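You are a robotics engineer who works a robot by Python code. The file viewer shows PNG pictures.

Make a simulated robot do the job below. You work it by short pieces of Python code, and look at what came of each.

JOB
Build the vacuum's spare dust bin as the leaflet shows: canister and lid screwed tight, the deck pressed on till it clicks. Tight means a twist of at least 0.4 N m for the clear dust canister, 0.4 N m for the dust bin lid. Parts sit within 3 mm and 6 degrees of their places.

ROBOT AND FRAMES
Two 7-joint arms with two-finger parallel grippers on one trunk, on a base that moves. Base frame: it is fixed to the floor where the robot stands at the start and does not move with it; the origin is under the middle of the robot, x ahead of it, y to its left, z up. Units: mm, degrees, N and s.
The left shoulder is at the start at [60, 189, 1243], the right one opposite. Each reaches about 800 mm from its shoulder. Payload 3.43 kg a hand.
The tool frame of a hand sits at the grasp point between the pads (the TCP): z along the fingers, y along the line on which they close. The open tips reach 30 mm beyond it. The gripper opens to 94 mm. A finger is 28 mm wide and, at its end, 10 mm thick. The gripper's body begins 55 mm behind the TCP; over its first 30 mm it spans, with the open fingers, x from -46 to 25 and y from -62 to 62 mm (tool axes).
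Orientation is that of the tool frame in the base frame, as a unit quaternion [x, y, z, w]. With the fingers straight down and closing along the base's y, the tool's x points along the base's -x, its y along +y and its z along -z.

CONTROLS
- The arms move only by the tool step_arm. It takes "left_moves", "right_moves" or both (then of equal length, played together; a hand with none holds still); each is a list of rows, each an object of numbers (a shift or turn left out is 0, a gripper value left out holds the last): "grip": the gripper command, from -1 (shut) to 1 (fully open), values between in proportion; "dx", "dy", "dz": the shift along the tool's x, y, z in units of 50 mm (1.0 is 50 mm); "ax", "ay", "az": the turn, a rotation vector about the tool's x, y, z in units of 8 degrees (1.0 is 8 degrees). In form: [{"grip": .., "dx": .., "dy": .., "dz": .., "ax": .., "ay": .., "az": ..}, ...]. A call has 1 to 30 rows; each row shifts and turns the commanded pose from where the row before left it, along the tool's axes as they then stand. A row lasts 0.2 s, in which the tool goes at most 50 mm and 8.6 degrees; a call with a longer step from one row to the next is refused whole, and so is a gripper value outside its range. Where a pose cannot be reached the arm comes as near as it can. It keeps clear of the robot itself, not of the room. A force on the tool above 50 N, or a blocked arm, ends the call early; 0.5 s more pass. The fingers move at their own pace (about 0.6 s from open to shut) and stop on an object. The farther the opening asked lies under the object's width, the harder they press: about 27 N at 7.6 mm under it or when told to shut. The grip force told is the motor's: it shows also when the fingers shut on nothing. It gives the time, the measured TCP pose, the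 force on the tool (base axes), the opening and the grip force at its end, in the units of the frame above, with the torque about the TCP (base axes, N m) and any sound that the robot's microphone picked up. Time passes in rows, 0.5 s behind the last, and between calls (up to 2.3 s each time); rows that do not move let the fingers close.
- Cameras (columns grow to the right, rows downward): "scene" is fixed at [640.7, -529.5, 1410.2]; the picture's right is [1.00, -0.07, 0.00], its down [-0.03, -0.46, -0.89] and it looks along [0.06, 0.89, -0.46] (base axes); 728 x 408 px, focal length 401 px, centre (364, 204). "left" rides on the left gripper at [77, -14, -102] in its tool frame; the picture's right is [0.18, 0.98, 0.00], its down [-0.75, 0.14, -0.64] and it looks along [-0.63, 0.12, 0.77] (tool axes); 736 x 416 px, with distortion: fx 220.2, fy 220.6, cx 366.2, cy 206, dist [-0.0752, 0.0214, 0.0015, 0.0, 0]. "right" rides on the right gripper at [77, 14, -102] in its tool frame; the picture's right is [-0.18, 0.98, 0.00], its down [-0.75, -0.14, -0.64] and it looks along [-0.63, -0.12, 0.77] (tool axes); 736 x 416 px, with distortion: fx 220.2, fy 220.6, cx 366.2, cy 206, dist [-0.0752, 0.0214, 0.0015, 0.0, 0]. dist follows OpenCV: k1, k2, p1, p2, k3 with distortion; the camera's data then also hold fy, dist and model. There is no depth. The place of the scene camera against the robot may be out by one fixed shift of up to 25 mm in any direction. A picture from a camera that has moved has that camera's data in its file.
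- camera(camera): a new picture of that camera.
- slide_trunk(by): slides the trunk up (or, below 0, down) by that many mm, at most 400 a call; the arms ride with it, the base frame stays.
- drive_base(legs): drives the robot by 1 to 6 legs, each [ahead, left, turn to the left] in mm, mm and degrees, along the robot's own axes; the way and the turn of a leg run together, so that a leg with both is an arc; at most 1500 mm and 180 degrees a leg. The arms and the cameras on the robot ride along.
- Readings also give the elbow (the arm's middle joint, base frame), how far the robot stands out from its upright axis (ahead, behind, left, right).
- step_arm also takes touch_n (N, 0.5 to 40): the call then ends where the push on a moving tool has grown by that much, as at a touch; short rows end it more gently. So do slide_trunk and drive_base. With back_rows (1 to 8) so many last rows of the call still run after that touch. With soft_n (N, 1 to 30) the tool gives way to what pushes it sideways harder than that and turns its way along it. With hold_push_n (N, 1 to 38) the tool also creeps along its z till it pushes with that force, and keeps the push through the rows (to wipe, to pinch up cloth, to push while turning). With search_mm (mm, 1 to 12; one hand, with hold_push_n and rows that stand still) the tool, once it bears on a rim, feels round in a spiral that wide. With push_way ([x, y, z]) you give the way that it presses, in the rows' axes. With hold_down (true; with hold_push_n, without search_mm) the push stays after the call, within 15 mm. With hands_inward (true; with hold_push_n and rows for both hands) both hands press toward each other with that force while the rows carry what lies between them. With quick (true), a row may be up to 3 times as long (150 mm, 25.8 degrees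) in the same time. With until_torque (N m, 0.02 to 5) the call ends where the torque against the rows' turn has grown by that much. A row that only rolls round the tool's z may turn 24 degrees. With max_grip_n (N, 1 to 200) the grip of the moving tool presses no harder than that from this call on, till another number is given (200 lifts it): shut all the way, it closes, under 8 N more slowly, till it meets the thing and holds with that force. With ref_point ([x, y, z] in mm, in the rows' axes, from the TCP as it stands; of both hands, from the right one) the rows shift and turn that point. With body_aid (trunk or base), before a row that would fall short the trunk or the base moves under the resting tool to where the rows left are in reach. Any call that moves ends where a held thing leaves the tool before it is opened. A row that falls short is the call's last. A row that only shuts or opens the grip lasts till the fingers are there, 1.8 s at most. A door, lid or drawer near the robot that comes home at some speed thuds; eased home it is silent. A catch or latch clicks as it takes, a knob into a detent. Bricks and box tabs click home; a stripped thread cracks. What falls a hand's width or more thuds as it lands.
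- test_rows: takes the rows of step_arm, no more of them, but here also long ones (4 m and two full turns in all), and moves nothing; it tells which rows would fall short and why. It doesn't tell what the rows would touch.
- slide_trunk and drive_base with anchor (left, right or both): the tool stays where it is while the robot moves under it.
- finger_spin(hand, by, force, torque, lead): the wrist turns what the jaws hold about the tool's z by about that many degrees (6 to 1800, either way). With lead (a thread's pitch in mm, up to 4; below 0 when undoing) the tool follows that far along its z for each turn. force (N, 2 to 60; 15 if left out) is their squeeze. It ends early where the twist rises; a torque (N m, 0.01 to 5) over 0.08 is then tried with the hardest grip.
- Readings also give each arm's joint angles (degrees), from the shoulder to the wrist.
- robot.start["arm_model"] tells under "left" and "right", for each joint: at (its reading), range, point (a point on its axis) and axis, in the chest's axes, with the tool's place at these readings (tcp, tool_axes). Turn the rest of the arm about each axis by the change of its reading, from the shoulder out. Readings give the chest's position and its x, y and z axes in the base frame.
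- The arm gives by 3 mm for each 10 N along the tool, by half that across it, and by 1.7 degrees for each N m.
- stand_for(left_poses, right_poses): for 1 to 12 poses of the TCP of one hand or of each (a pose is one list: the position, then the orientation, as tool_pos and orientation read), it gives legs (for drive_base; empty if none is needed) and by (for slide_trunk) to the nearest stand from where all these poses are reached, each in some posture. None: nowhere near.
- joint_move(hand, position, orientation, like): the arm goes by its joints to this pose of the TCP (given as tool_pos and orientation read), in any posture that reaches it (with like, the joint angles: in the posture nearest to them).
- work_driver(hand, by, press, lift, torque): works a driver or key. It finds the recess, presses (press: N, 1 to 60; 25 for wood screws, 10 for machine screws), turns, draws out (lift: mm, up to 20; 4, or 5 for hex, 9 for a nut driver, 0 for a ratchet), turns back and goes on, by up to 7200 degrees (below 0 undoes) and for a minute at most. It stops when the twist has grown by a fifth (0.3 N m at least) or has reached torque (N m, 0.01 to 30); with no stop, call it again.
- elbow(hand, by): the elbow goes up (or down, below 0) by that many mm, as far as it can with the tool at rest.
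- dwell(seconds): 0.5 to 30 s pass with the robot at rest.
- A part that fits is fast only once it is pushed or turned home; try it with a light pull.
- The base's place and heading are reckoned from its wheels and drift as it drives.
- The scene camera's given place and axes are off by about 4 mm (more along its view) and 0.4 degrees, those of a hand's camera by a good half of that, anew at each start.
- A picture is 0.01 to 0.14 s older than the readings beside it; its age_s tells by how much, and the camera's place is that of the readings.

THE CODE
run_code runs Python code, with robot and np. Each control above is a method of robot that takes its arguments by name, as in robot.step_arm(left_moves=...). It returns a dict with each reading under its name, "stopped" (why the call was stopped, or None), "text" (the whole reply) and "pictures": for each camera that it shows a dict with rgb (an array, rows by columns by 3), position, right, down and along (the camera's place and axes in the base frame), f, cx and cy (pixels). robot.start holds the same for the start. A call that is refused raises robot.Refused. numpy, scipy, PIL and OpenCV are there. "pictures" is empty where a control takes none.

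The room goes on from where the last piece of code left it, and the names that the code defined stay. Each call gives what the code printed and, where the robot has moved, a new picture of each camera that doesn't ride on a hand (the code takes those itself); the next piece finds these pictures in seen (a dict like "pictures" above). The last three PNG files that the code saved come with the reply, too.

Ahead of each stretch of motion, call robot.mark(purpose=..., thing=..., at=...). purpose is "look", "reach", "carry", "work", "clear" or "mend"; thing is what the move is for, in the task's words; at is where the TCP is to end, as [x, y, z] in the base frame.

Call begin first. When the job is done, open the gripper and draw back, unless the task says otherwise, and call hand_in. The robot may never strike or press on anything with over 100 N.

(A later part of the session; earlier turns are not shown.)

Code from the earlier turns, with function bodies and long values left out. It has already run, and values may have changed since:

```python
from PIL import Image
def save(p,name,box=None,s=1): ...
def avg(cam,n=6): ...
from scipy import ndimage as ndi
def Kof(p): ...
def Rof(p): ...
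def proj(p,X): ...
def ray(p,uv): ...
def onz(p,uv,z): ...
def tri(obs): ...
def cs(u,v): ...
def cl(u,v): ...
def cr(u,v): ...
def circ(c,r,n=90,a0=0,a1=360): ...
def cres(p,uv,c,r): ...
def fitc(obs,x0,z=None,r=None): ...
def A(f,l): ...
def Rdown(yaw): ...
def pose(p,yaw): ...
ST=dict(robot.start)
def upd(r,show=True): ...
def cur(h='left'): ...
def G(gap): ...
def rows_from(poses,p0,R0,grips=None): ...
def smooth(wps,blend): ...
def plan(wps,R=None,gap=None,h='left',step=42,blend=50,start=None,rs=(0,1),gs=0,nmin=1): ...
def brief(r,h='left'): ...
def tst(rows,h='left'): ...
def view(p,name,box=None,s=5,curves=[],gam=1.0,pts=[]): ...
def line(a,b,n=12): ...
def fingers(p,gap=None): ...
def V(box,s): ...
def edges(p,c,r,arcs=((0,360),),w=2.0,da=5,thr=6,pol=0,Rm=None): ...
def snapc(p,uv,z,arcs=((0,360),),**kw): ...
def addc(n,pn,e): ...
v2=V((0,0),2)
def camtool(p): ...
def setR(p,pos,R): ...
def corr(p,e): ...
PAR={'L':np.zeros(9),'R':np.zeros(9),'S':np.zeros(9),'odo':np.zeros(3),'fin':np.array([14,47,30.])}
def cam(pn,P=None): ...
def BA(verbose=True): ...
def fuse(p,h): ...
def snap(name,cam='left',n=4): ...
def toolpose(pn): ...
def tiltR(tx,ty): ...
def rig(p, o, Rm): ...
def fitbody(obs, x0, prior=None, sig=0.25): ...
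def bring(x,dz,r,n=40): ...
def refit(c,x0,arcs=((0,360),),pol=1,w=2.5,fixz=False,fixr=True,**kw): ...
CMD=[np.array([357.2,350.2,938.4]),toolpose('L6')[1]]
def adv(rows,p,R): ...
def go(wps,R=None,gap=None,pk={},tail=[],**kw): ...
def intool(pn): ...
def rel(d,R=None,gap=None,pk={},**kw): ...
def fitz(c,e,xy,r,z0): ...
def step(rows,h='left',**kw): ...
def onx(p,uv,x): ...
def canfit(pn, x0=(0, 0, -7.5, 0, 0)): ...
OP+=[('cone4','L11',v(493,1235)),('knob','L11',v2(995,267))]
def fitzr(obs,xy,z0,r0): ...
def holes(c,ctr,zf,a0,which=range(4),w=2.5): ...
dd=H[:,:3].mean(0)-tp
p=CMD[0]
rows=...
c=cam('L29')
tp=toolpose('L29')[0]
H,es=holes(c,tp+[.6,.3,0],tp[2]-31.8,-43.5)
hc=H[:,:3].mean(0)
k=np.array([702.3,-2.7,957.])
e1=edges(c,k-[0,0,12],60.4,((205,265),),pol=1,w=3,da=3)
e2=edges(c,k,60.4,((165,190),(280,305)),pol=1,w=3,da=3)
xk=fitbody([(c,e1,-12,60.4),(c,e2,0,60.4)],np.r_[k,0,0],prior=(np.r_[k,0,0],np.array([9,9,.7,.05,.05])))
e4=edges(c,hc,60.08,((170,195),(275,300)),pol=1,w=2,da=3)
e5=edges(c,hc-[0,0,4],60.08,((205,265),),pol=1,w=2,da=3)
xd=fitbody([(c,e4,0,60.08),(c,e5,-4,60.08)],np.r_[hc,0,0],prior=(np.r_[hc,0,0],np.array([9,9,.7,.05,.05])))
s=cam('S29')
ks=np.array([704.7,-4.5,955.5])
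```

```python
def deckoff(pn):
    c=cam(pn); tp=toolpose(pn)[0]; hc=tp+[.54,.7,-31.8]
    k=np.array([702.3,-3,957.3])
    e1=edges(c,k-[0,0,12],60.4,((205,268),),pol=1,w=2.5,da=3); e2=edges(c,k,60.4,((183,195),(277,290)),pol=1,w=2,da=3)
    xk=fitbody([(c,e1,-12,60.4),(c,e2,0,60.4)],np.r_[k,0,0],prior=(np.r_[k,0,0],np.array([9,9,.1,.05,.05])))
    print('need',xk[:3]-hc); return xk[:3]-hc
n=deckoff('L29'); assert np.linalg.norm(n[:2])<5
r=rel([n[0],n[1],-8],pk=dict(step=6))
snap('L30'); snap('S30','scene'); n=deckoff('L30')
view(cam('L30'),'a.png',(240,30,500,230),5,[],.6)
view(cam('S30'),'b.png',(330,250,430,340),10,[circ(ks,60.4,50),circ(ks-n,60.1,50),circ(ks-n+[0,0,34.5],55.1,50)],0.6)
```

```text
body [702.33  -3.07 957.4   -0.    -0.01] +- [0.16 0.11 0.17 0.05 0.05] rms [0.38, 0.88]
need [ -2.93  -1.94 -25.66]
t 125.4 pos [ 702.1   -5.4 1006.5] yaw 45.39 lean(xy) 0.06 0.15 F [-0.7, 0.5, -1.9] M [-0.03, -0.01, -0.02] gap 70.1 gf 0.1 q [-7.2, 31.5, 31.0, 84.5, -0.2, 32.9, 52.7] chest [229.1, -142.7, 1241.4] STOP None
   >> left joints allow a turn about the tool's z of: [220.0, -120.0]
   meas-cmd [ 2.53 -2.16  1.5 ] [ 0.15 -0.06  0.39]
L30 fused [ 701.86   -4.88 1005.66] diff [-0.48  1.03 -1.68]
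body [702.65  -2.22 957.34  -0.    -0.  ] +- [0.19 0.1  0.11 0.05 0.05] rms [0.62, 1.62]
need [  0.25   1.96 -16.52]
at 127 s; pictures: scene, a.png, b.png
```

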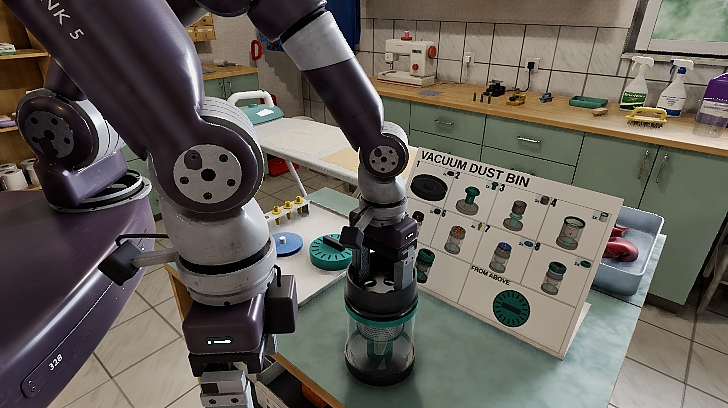

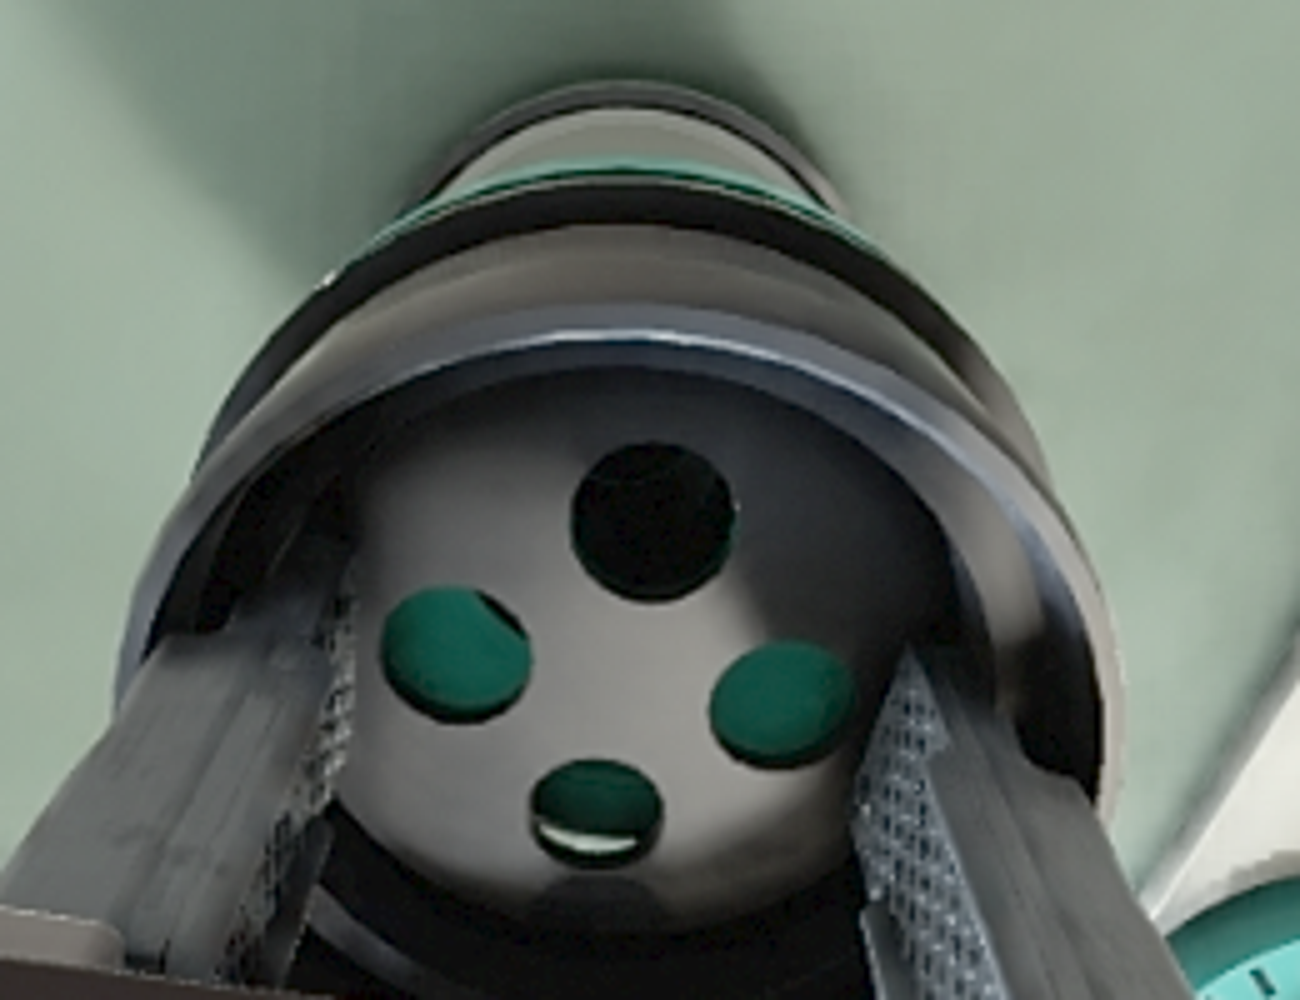

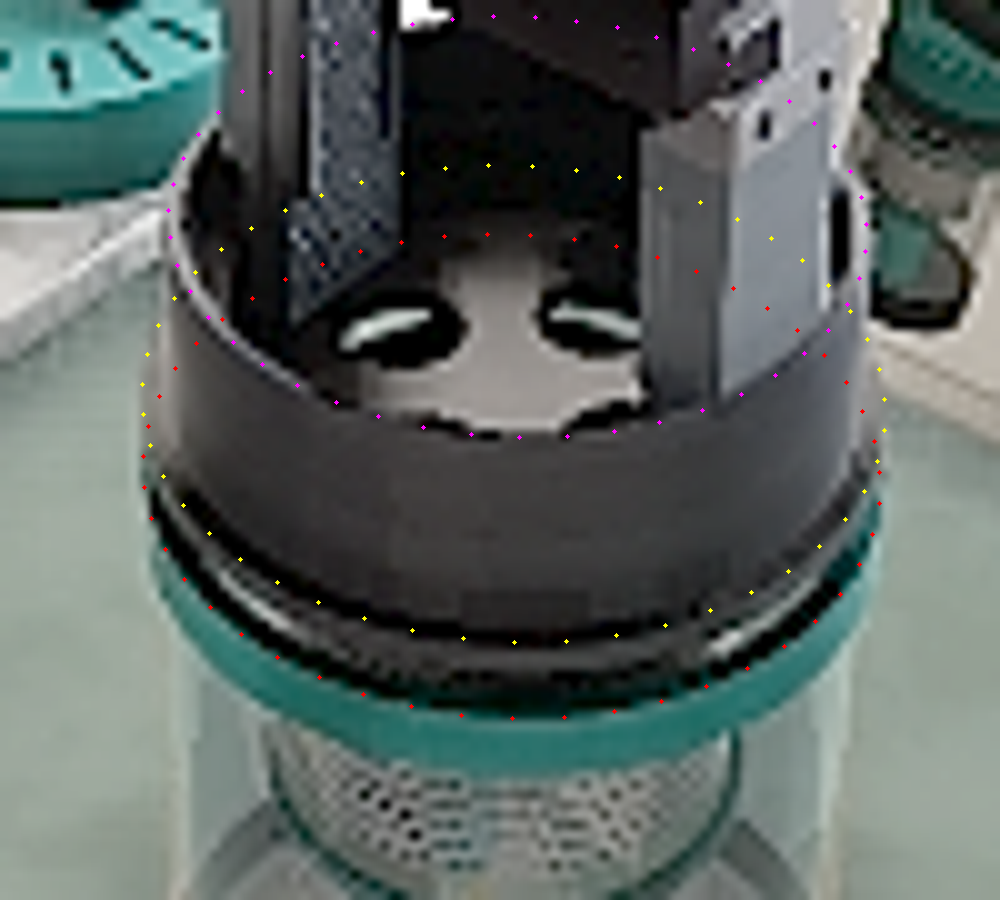

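```python
r=rel([[0.1,1.2,-1.5],[0.1,1.2,-16]],pk=dict(step=2.5,blend=.5),touch_n=5)
snap('L31'); snap('S31','scene'); snap('R31','right')
view(cam('L31'),'a.png',(240,30,500,230),4,[],.6)
view(cam('S31'),'b.png',(330,250,430,340),10,[],0.6)
view(cam('R31'),'c.png',(505,125,675,265),6,[],0.6)
```

```text
t 130.7 pos [700.5  -4.5 996.9] yaw 45.43 lean(xy) -0.06 -0.15 F [0.7, -1.2, -1.0] M [-0.21, 0.02, 0.0] gap 70.1 gf 0.0 q [-6.9, 32.6, 31.5, 84.1, 0.4, 31.8, 51.8] chest [229.0, -142.6, 1241.3] STOP stopped in row 8 (left hand): the force on the tool changed by as much as was asked; the commanded pose now lies on the row's line, as far along as the tool got
   >> left joints allow a turn about the tool's z of: [220.0, -120.0]
   >> heard: snap
   >> stopped in row 8 (left hand): the force on the tool changed by as much as was asked; the commanded pose now lies on the row's line, as far along as the tool got
   CMD est [699.67  -2.04 995.44]
L31 fused [700.74  -3.94 996.3 ] diff [ 0.49  1.11 -1.2 ]
R31 fused [ 555.35 -263.33 1098.09] diff [0.1  1.13 0.97]
at 133 s; pictures: scene, a.png, b.png, c.png
```

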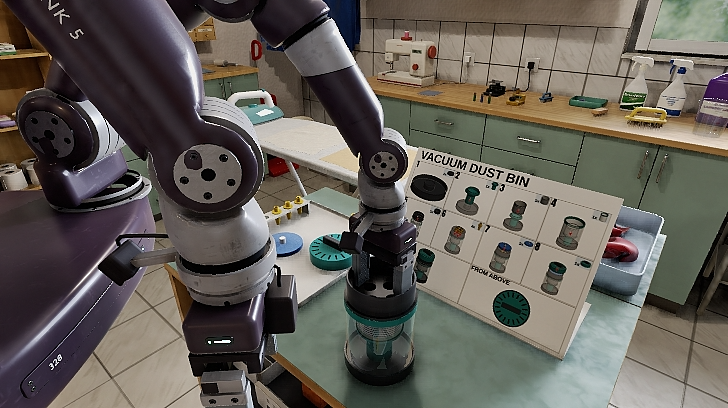

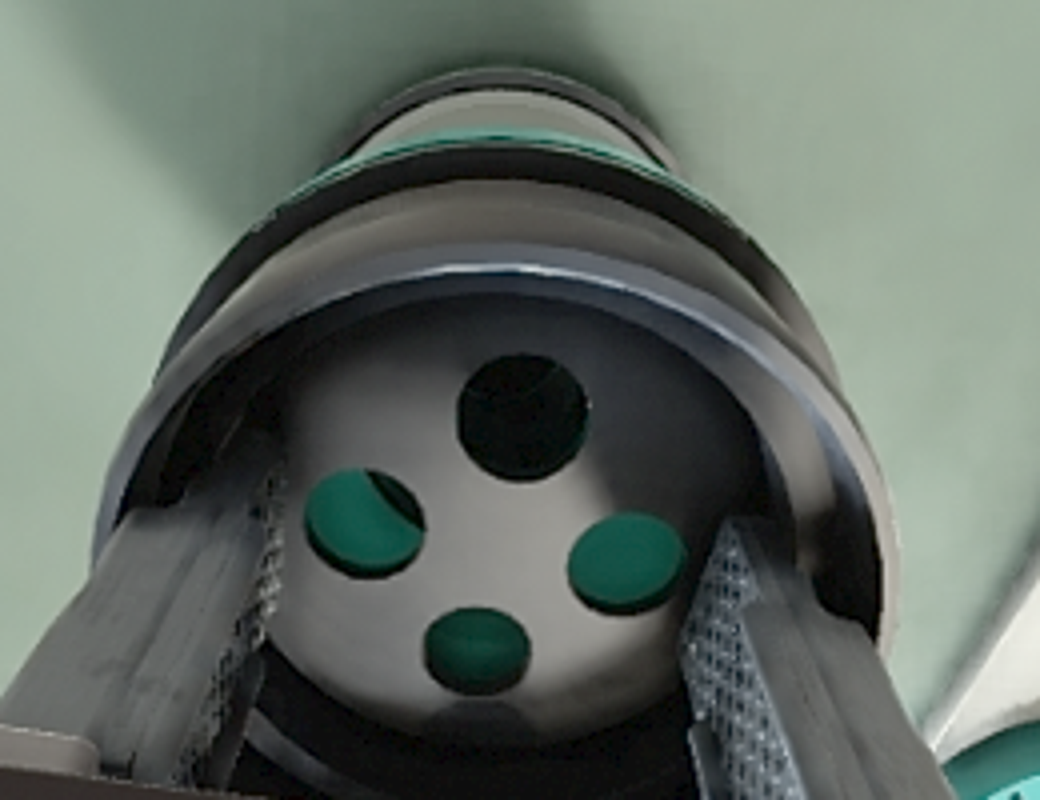

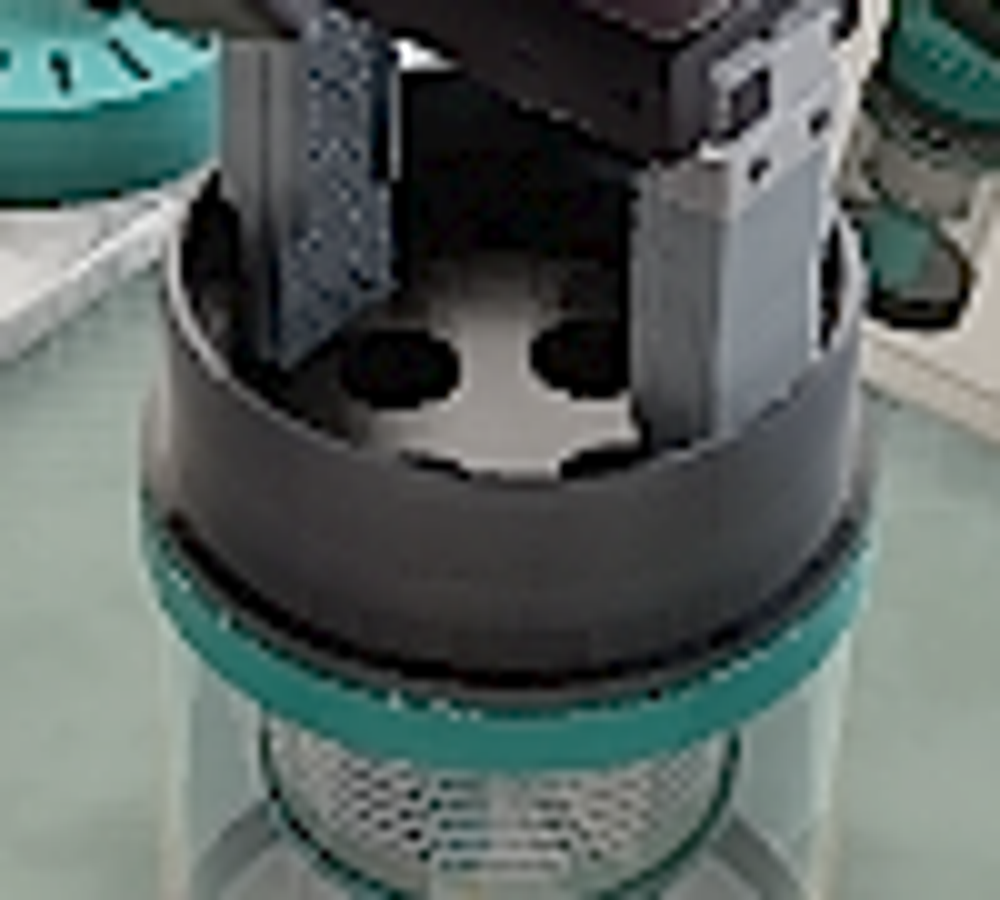

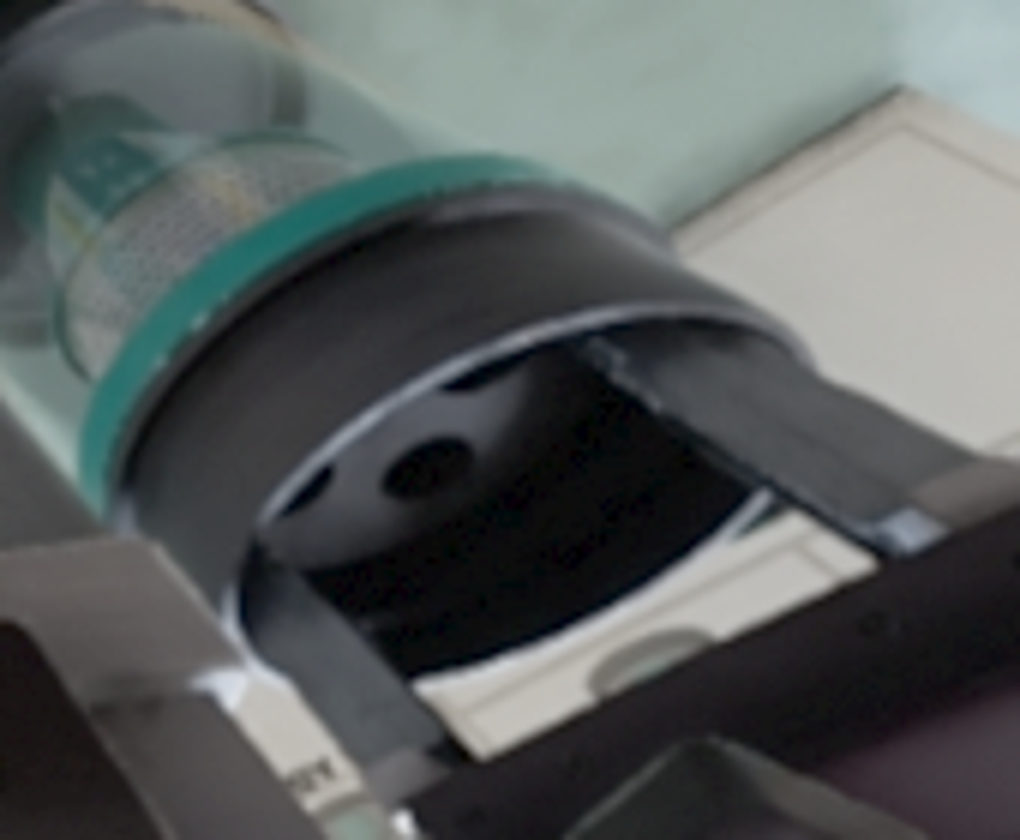

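```python
robot.mark(purpose='work',thing='deck',at=[701,-4,993])
r=step([{}]*8,hold_push_n=30)
snap('L32'); snap('S32','scene'); snap('R32','right')
view(cam('L32'),'a.png',(240,30,500,230),4,[],.6)
view(cam('S32'),'b.png',(330,250,430,340),10,[],0.6)
view(cam('R32'),'c.png',(505,125,675,265),6,[],0.6)
```

```text
t 134.7 pos [700.7  -4.7 996.8] yaw 45.43 lean(xy) -0.06 -0.15 F [-3.1, 3.5, 28.3] M [-0.1, 0.38, -0.01] gap 70.1 gf 0.1 q [-6.8, 33.5, 31.2, 83.2, 0.3, 32.3, 51.9] chest [225.1, -144.2, 1242.3] STOP None
   >> left_mean force: [-2.84, 2.44, 24.08]
   >> right_mean force: [0.01, 0.21, 0.07]
   >> left joints allow a turn about the tool's z of: [220.0, -120.0]
   CMD est [699.67  -2.04 995.34]
L32 fused [700.99  -4.16 996.17] diff [ 0.58  1.09 -1.25]
R32 fused [ 553.06 -263.45 1098.04] diff [-0.08 -0.49  0.29]
at 137 s; pictures: scene, a.png, b.png, c.png
```

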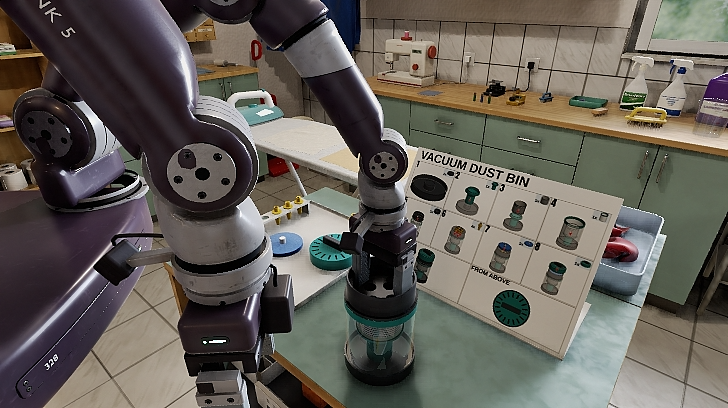

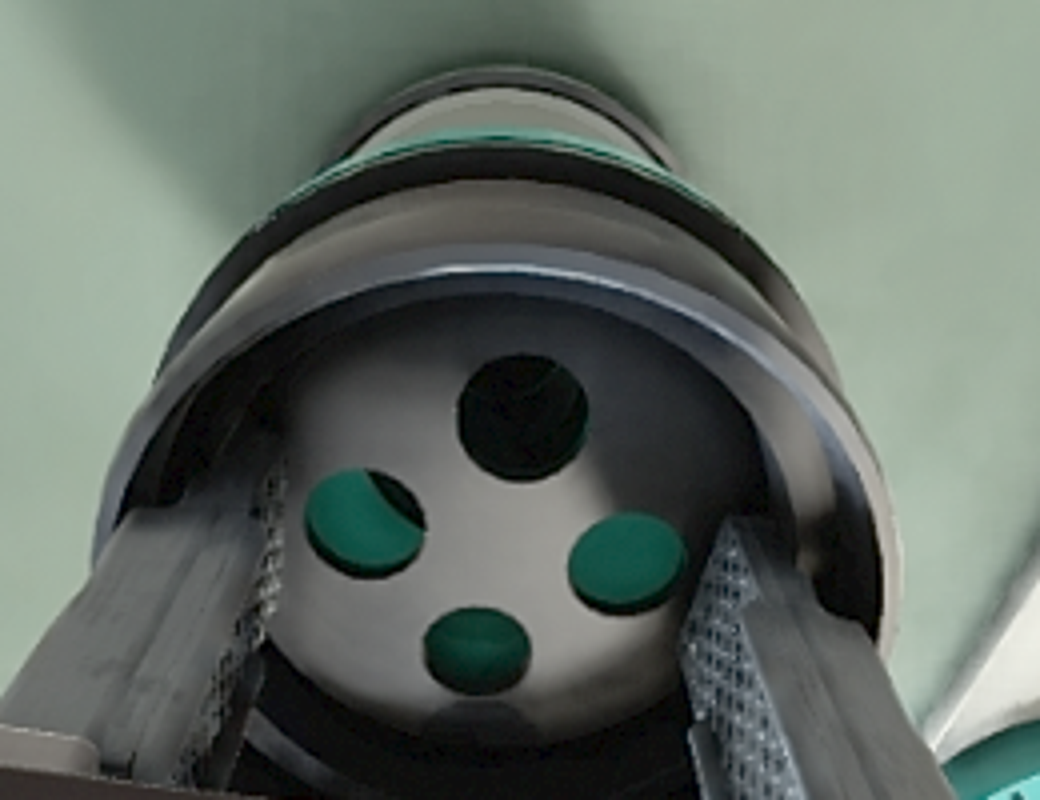

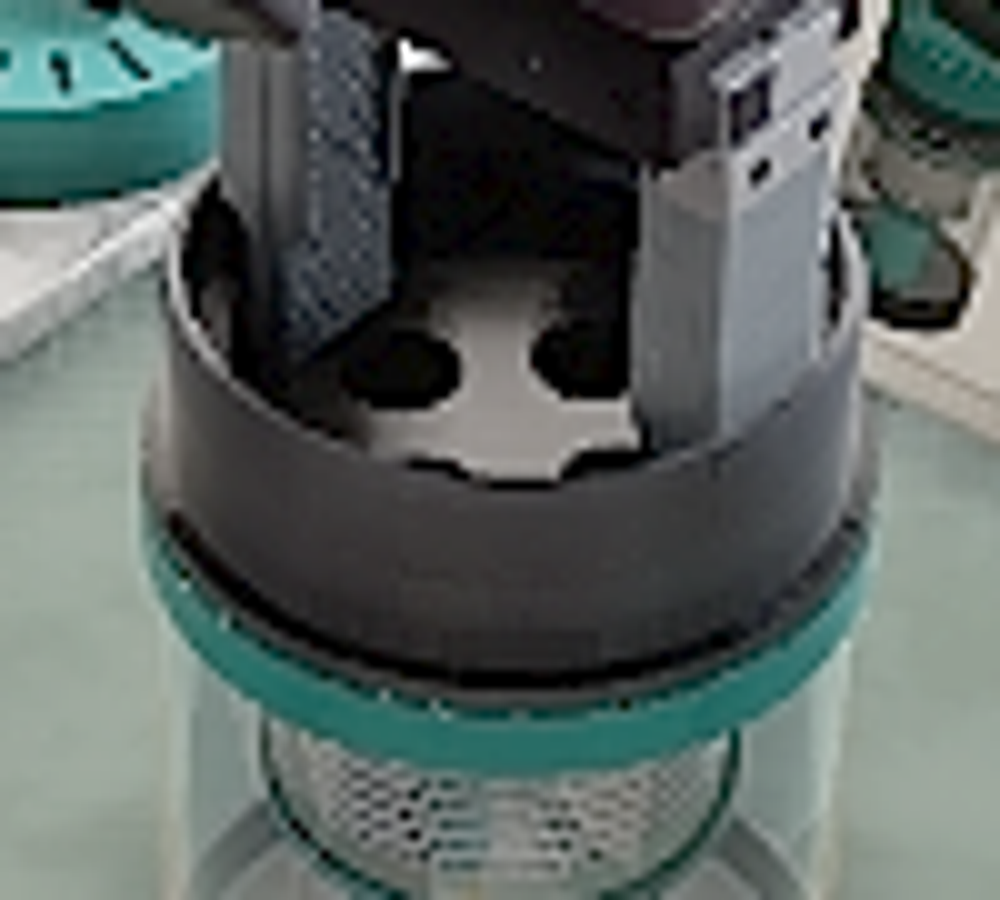

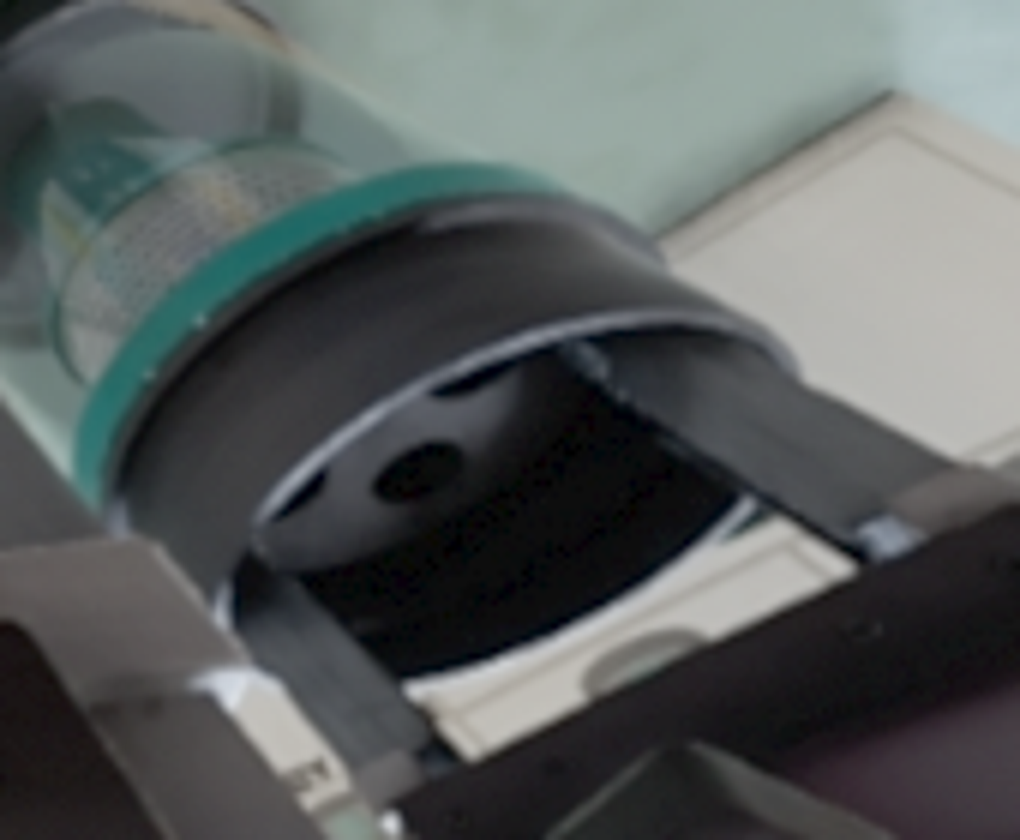

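```python
CMD[0][2]-=8.6
r=step([dict(dz=-6/50),dict(dz=-4/50),dict(dz=-2.5/50),{},{},{},{}])
snap('L33'); snap('S33','scene')
a=view(cam('S32'),None,(335,250,430,395),7,[],0.6); b=view(cam('S33'),None,(335,250,430,395),7,[],0.6)
Image.fromarray(np.hstack([a,b])).save('a.png')
```

```text
t 140.2 pos [700.3  -4.9 996.8] yaw 45.54 lean(xy) 0.19 -0.17 F [1.2, 0.3, 2.0] M [-0.14, -0.07, 0.04] gap 70.1 gf 0.1 q [-7.0, 32.5, 31.6, 84.2, 0.2, 31.5, 52.2] chest [228.8, -143.1, 1241.9] STOP None
   >> left_mean force: [1.63, 0.07, 1.62]
   >> right_mean force: [0.17, -0.12, 0.14]
   >> left joints allow a turn about the tool's z of: [220.0, -120.0]
   meas-cmd [ 0.63 -2.86 -2.44] [-0.17 -0.19  0.54]
L33 fused [700.75  -5.18 996.28] diff [ 0.9  -0.57 -1.05]
at 142 s; pictures: scene, a.png
```

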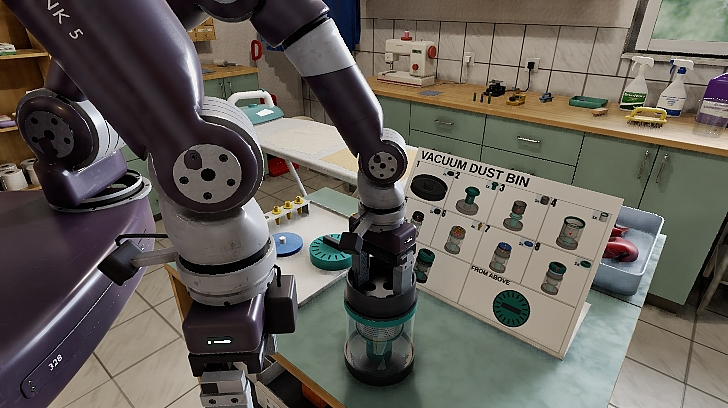

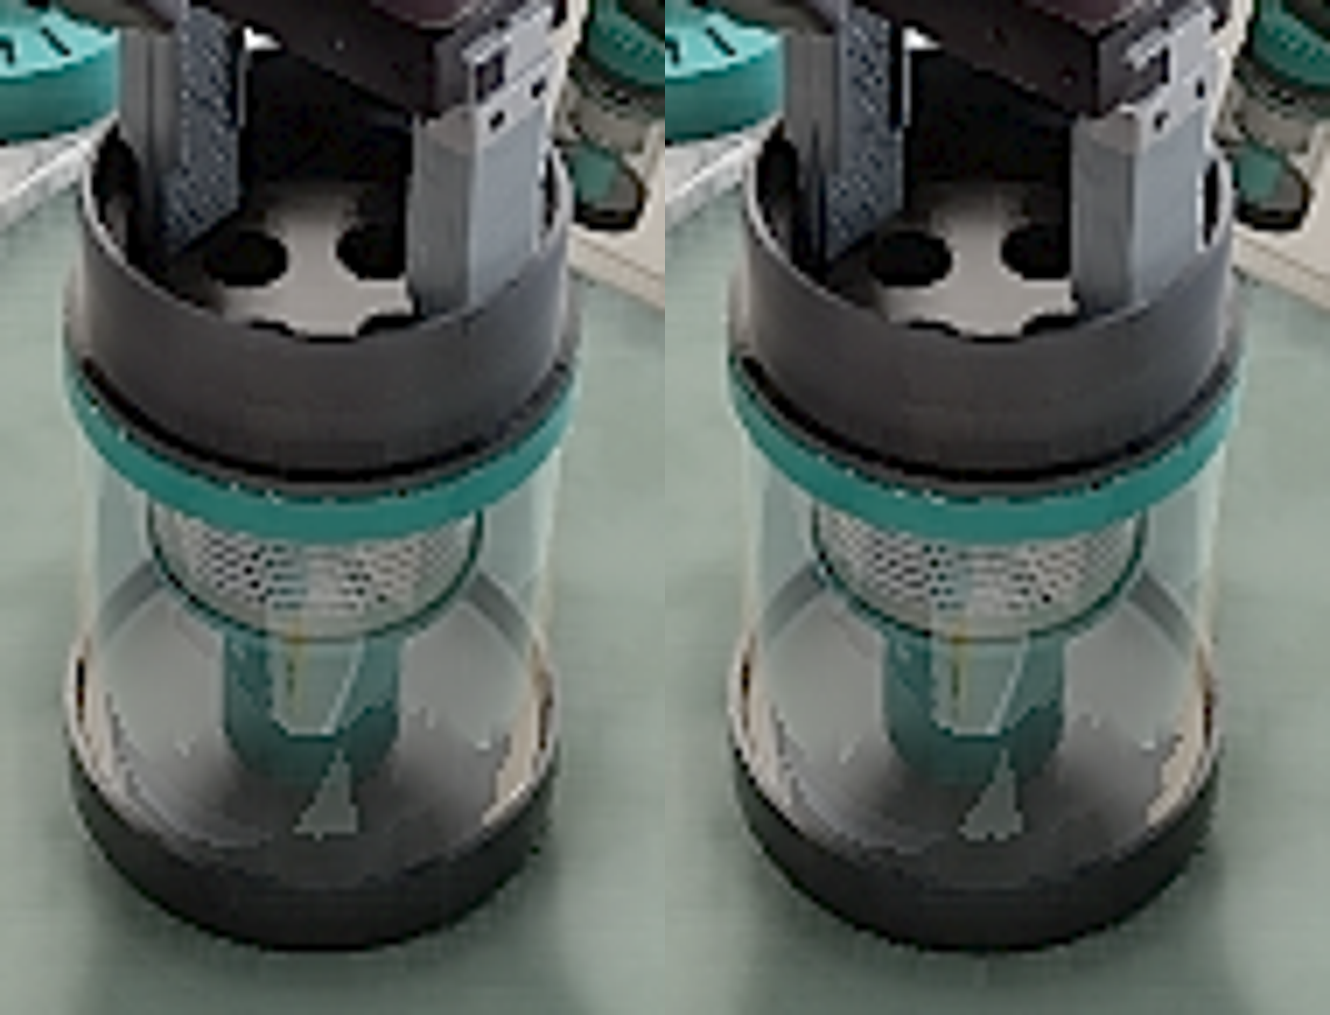

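```python
CMD[0][2]=994.8
r=step([dict(dz=-2.5/50),dict(dz=-2.5/50),{},{},{},{},{}])
snap('L34'); snap('S34','scene')
a=view(cam('S33'),None,(335,250,430,395),7,[],0.6); b=view(cam('S34'),None,(335,250,430,395),7,[],0.6)
Image.fromarray(np.hstack([a,b])).save('a.png')
```

```text
t 145.1 pos [700.3  -3.2 999.3] yaw 45.28 lean(xy) 0.00 0.00 F [1.3, 1.0, -5.9] M [0.01, 0.01, 0.01] gap 70.1 gf 0.1 q [-7.0, 32.2, 31.5, 84.4, -0.2, 31.9, 52.5] chest [229.2, -142.9, 1241.8] STOP None
   >> left_mean force: [-0.13, -0.07, -5.76]
   >> right_mean force: [0.22, 0.12, 0.16]
   >> left joints allow a turn about the tool's z of: [220.0, -120.0]
   meas-cmd [ 0.63 -1.16 -0.5 ] [0.   0.   0.28]
L34 fused [700.77  -3.47 999.17] diff [ 0.94 -0.54 -0.27]
at 146 s; pictures: scene, a.png
```

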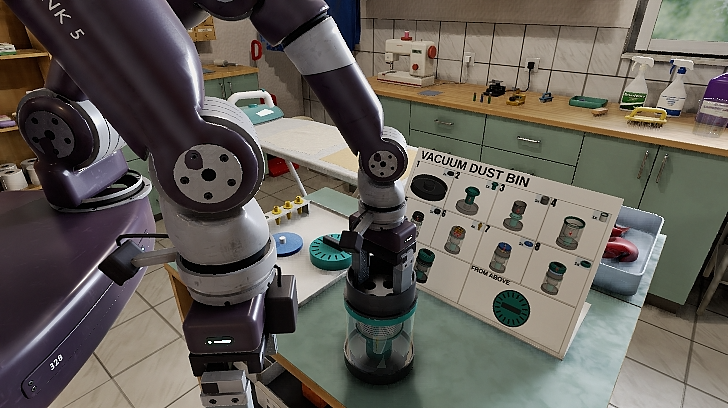

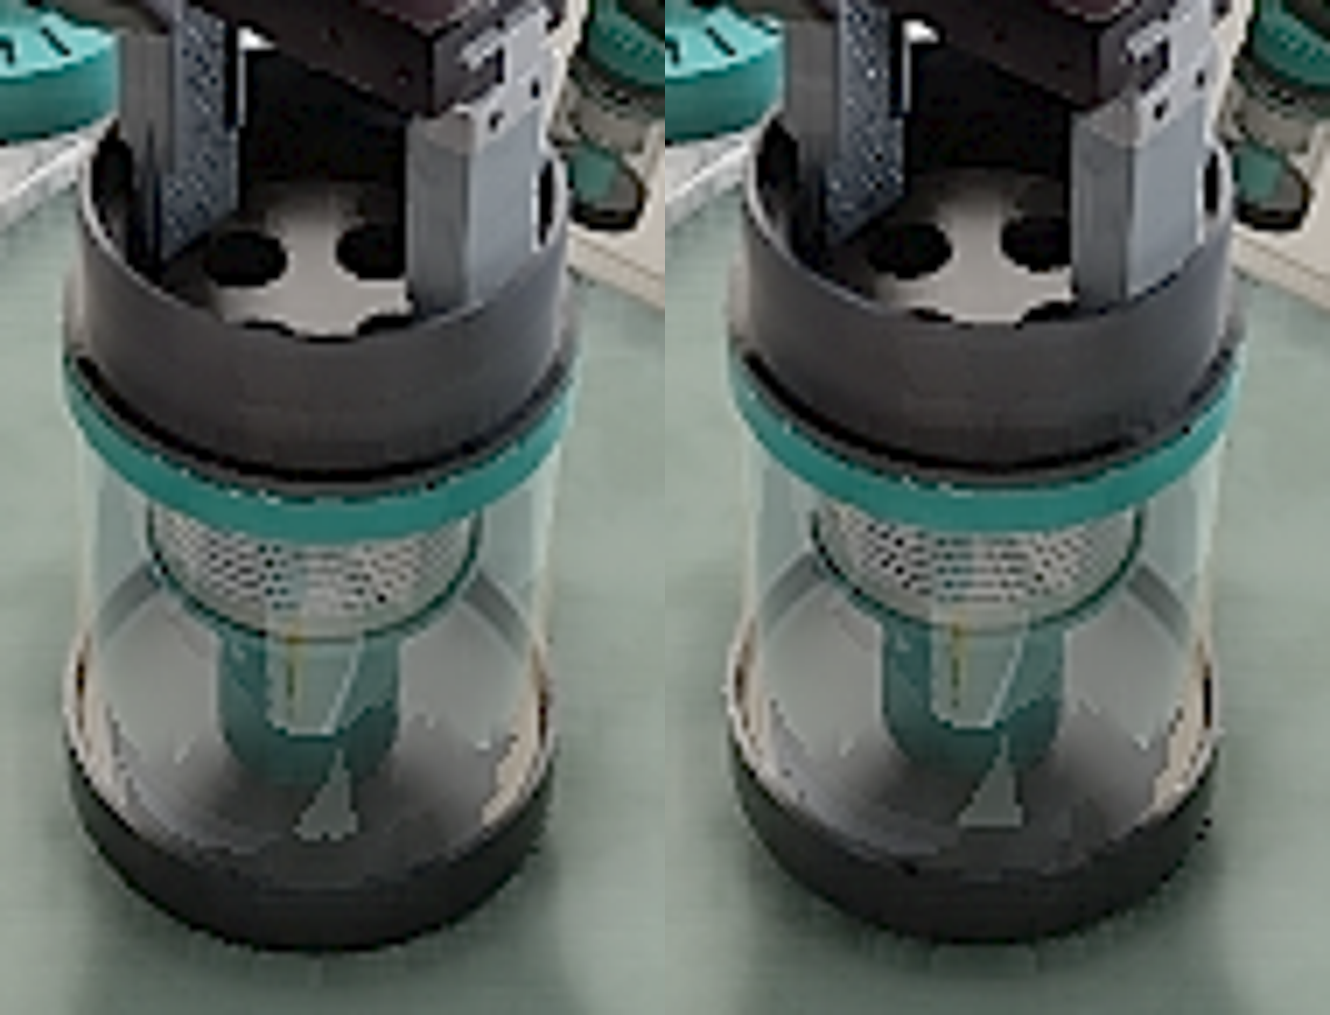

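```python
r=step([dict(dz=2.5/50),dict(dz=2.3/50)])
robot.mark(purpose='clear',thing='deck',at=[701,-3,1045])
r=step([dict(grip=G(36))])
snap('L35'); snap('S35','scene'); c=cam('L35'); tp=toolpose('L35')[0]
HD,es=holes(c,tp+[.6,.3,0],tp[2]-31.8,-43.5,(1,3)); print(HD[:,:3].mean(0))
c27=cam('L27'); v=V((205,35),12)
OP.append(('cone4','L27',v(338,487)))
OP+=[('cone1','L27',v2(1034,402)),('cone2','L27',v2(938,442))]
addc('decki','L27',edges(c27,[587.6,464,869.5],52.9,((50,130),(200,340)),pol=1))
BA(False); c27=cam('L27'); k=PAR['cone4']; print([PAR['cone%d'%i] for i in(1,2,3,4)],PAR['L'])
print('bore',fitc([(c27,A(v,[(250,450),(315,395),(395,440),(428,520),(365,580),(285,535)]))],np.r_[k,3],z=k[2]))
print('stem',fitc([(c27,A(v,[(205,400),(290,332),(420,390),(480,520),(440,615),(385,637)]))],np.r_[k,3],z=k[2]))
print('flange',fitzr([(c27,A(v,[(180,330),(250,175),(390,122),(560,185),(690,360),(733,520),(670,685),(540,737),(380,690)]))],k,865,14))
view(cam('L11'),'a.png',(560,200,625,255),16,[circ(k,6.3,20),circ(k-[0,0,12],14,24),circ(k-[0,0,15],9,20),circ(k-[0,0,55.3],3.5,12)],.8)
```

```text
t 149.2 pos [699.9  -3.4 996.8] yaw 45.39 lean(xy) 0.04 -0.11 F [-0.9, 0.8, 1.9] M [-0.11, -0.07, -0.01] gap 70.1 gf 0.0 q [-6.9, 32.6, 31.6, 84.1, 0.1, 31.6, 52.1] chest [227.5, -142.7, 1242.6] STOP None
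   >> left joints allow a turn about the tool's z of: [220.0, -120.0]
   meas-cmd [ 0.23 -1.36  1.8 ] [-0.11 -0.04  0.39]
t 150.8 pos [700.7  -2.7 995.9] yaw 45.39 lean(xy) 0.04 -0.11 F [-0.5, 0.0, 0.1] M [0.05, 0.03, 0.01] gap 35.8 gf 0.0 q [-6.7, 32.7, 31.6, 84.1, 0.3, 31.5, 51.7] chest [227.8, -143.0, 1242.5] STOP None
   >> left_mean force: [-0.07, 0.09, 0.62]
   >> right_mean force: [-0.13, -0.01, -0.06]
   >> left joints allow a turn about the tool's z of: [220.0, -120.0]
   meas-cmd [ 1.03 -0.66  0.9 ] [-0.11 -0.04  0.39]
L35 fused [701.13  -2.58 995.5 ] diff [ 0.86  0.25 -0.8 ]
hole 1 [717.68  13.64 963.7   10.37] 0.20 36
hole 3 [686.12 -18.85 963.7   10.48] 0.27 35
[701.9   -2.61 963.7 ]
[array([463.86, 472.46, 882.38]), array([492.22, 500.91, 881.87]), array([520.08, 528.85, 883.05]), array([674.53, 422.77, 877.77])] [ 0.64  1.61  3.96  0.22  0.04  0.13  0.09 -0.49 -0.37]
bore (array([674.46, 422.78, 877.77,   4.02]), np.float64(0.17411328157331174))
stem (array([674.38, 422.72, 877.77,   6.52]), np.float64(0.10238425725097866))
flange (array([864.68,  14.06]), np.float64(0.3557319684167161))
at 151 s; pictures: scene, a.png
```

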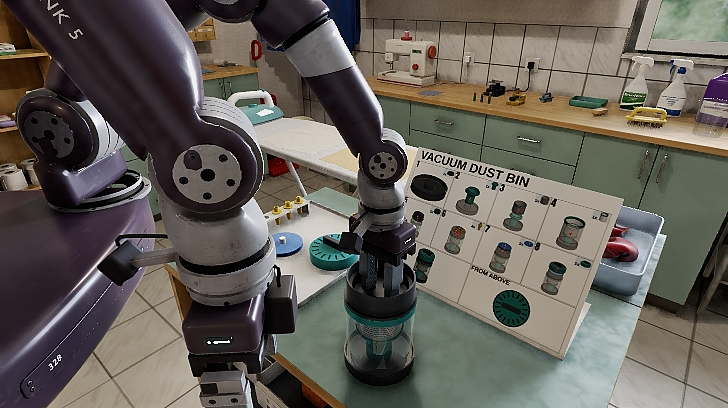

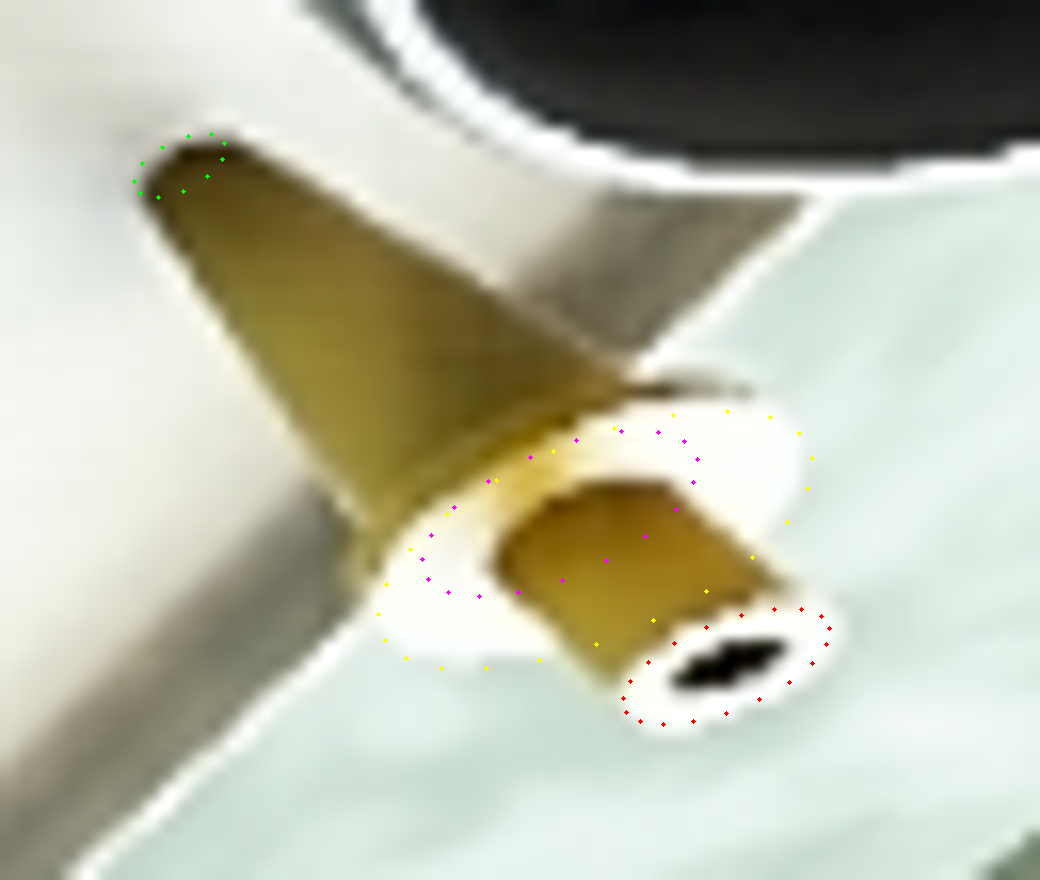

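```python
DECK=np.array([701.9,-2.6,963.7])
HOLE=[DECK+22.6*np.array([np.cos(a),np.sin(a),0]) for a in np.radians(-44.2+90*np.arange(4))]
def findcone(pn,k,fixz=True):
    c=cam(pn); q=proj(c,k)[0]; img=c['rgb'].astype(float)
    x0,y0=int(q[0])-14,int(q[1])-14; sub=img[y0:y0+29,x0:x0+29]
    yel=(sub[...,0]-sub[...,2]>45)&(sub[...,0]>110); hole=ndi.binary_fill_holes(yel|(sub.min(2)>200))&(sub[...,0]<110)
    lab,n=ndi.label(hole); assert n>0,'cone not found'
    i=1+np.argmax([ ((lab==j)*(120-sub[...,0])).sum() for j in range(1,n+1)]); cy,cx=ndi.center_of_mass(lab==i)
    x=np.r_[onz(c,[[x0+cx,y0+cy]],k[2])[0],4.]
    for it in range(2): e=edges(c,x,x[3],w=1.8,da=12,pol=1); x,rms=fitc([(c,e)],x,z=k[2])
    print('cone',x,'rms %.2f'%rms,len(e),'rel',x[:3]-toolpose(pn)[0]); return x,e
k=PAR['cone4']; p=CMD[0]
robot.mark(purpose='reach',thing='yellow cone standing on the tray',at=[k[0],k[1],897])
rows=plan([[p[0],p[1],1055],[680,200,1045],[k[0],k[1],965],[k[0],k[1],925]],45,start=tuple(CMD),blend=28); tst(rows)
step(rows)
snap('L36'); snap('S36','scene'); snap('R36','right'); c=cam('L36')
view(c,'a.png',(260,60,480,250),6,[circ(k,4,20),circ(k-[0,0,13],14,24)],1)
x,e=findcone('L36',k)
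```

```text
15 every row is in reach
t 154.9 pos [676.  423.4 925.3] yaw 45.39 lean(xy) 0.04 -0.11 F [0.3, -0.6, -0.5] M [0.0, -0.01, -0.01] gap 35.8 gf 0.1 q [44.0, 70.1, 14.0, 45.5, 0.2, 50.4, 1.1] chest [227.7, -140.8, 1242.3] STOP None
   >> left joints allow a turn about the tool's z of: [170.0, -170.0]
   meas-cmd [1.47 0.63 0.3 ] [-0.11 -0.04  0.39]
L36 fused [676.35 423.08 925.04] diff [ 0.71 -0.64 -0.52]
R36 fused [ 556.26 -262.22 1098.92] diff [ 0.32  0.36 -1.15]
cone [673.91 422.94 877.77   3.72] rms 0.09 30 rel [ -2.45  -0.14 -47.27]
at 155 s; pictures: scene, a.png
```

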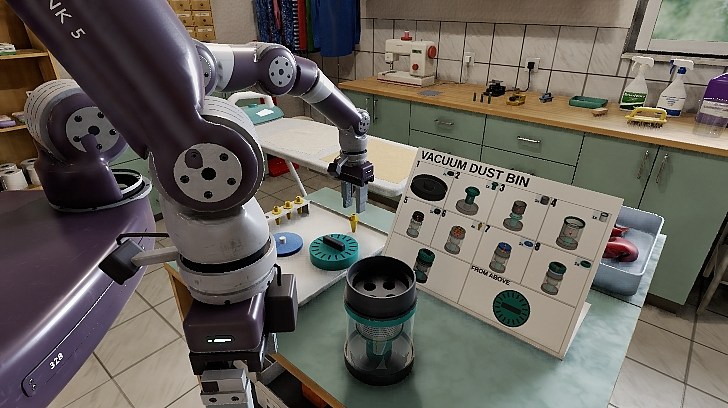

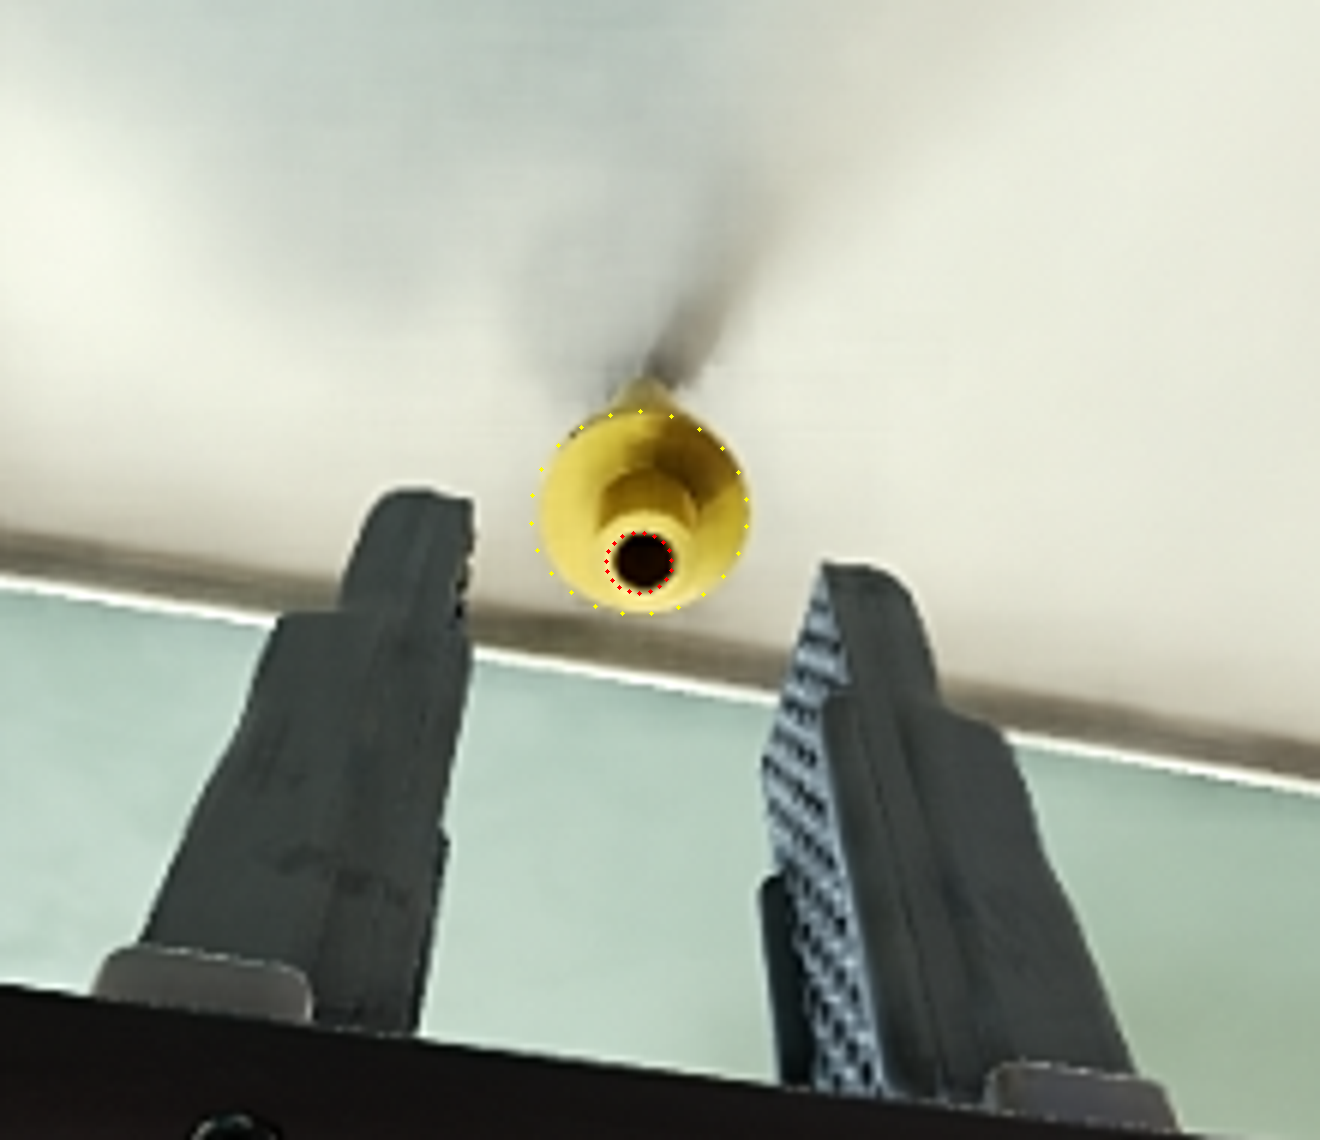

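```python
r=rel([[-2.3,-.2,-12],[-2.3,-.2,-26.5]],pk=dict(step=14))
snap('L37'); snap('S37','scene'); c=cam('L37')
x,e=findcone('L37',k); tp,tR=toolpose('L37'); print(tR.inv().apply(x[:3]-tp))
xf,e=refit(c,np.r_[x[:3]-[0,0,13],13.8],((150,320),),pol=0); print(xf[:3]-x[:3])
view(c,'a.png',(300,110,440,230),8,[circ(x,4,20),circ(x[:3]-[0,0,13],14,24)],1)
view(cam('S37'),'b.png',(335,185,375,240),18,[],.8)
```

```text
t 155.7 pos [672.  423.6 899.2] yaw 45.39 lean(xy) -0.06 -0.15 F [0.0, -0.3, 0.1] M [0.0, -0.03, -0.01] gap 35.8 gf 0.0 q [44.2, 73.8, 14.0, 43.5, 0.2, 48.8, 0.9] chest [227.9, -140.5, 1242.3] STOP None
   >> left joints allow a turn about the tool's z of: [170.0, -170.0]
   meas-cmd [-0.23  1.03  0.7 ] [-0.15  0.06  0.39]
L37 fused [672.99 422.97 898.8 ] diff [ 1.97 -1.26 -0.81]
cone [673.2  422.59 877.77   3.73] rms 0.08 30 rel [  0.22  -0.38 -21.02]
[ 0.01 -0.38 21.03]
refit [674.25 423.8  860.81  13.8 ] rms 0.57 34
[  1.05   1.2  -16.96]
at 156 s; pictures: scene, a.png, b.png
```

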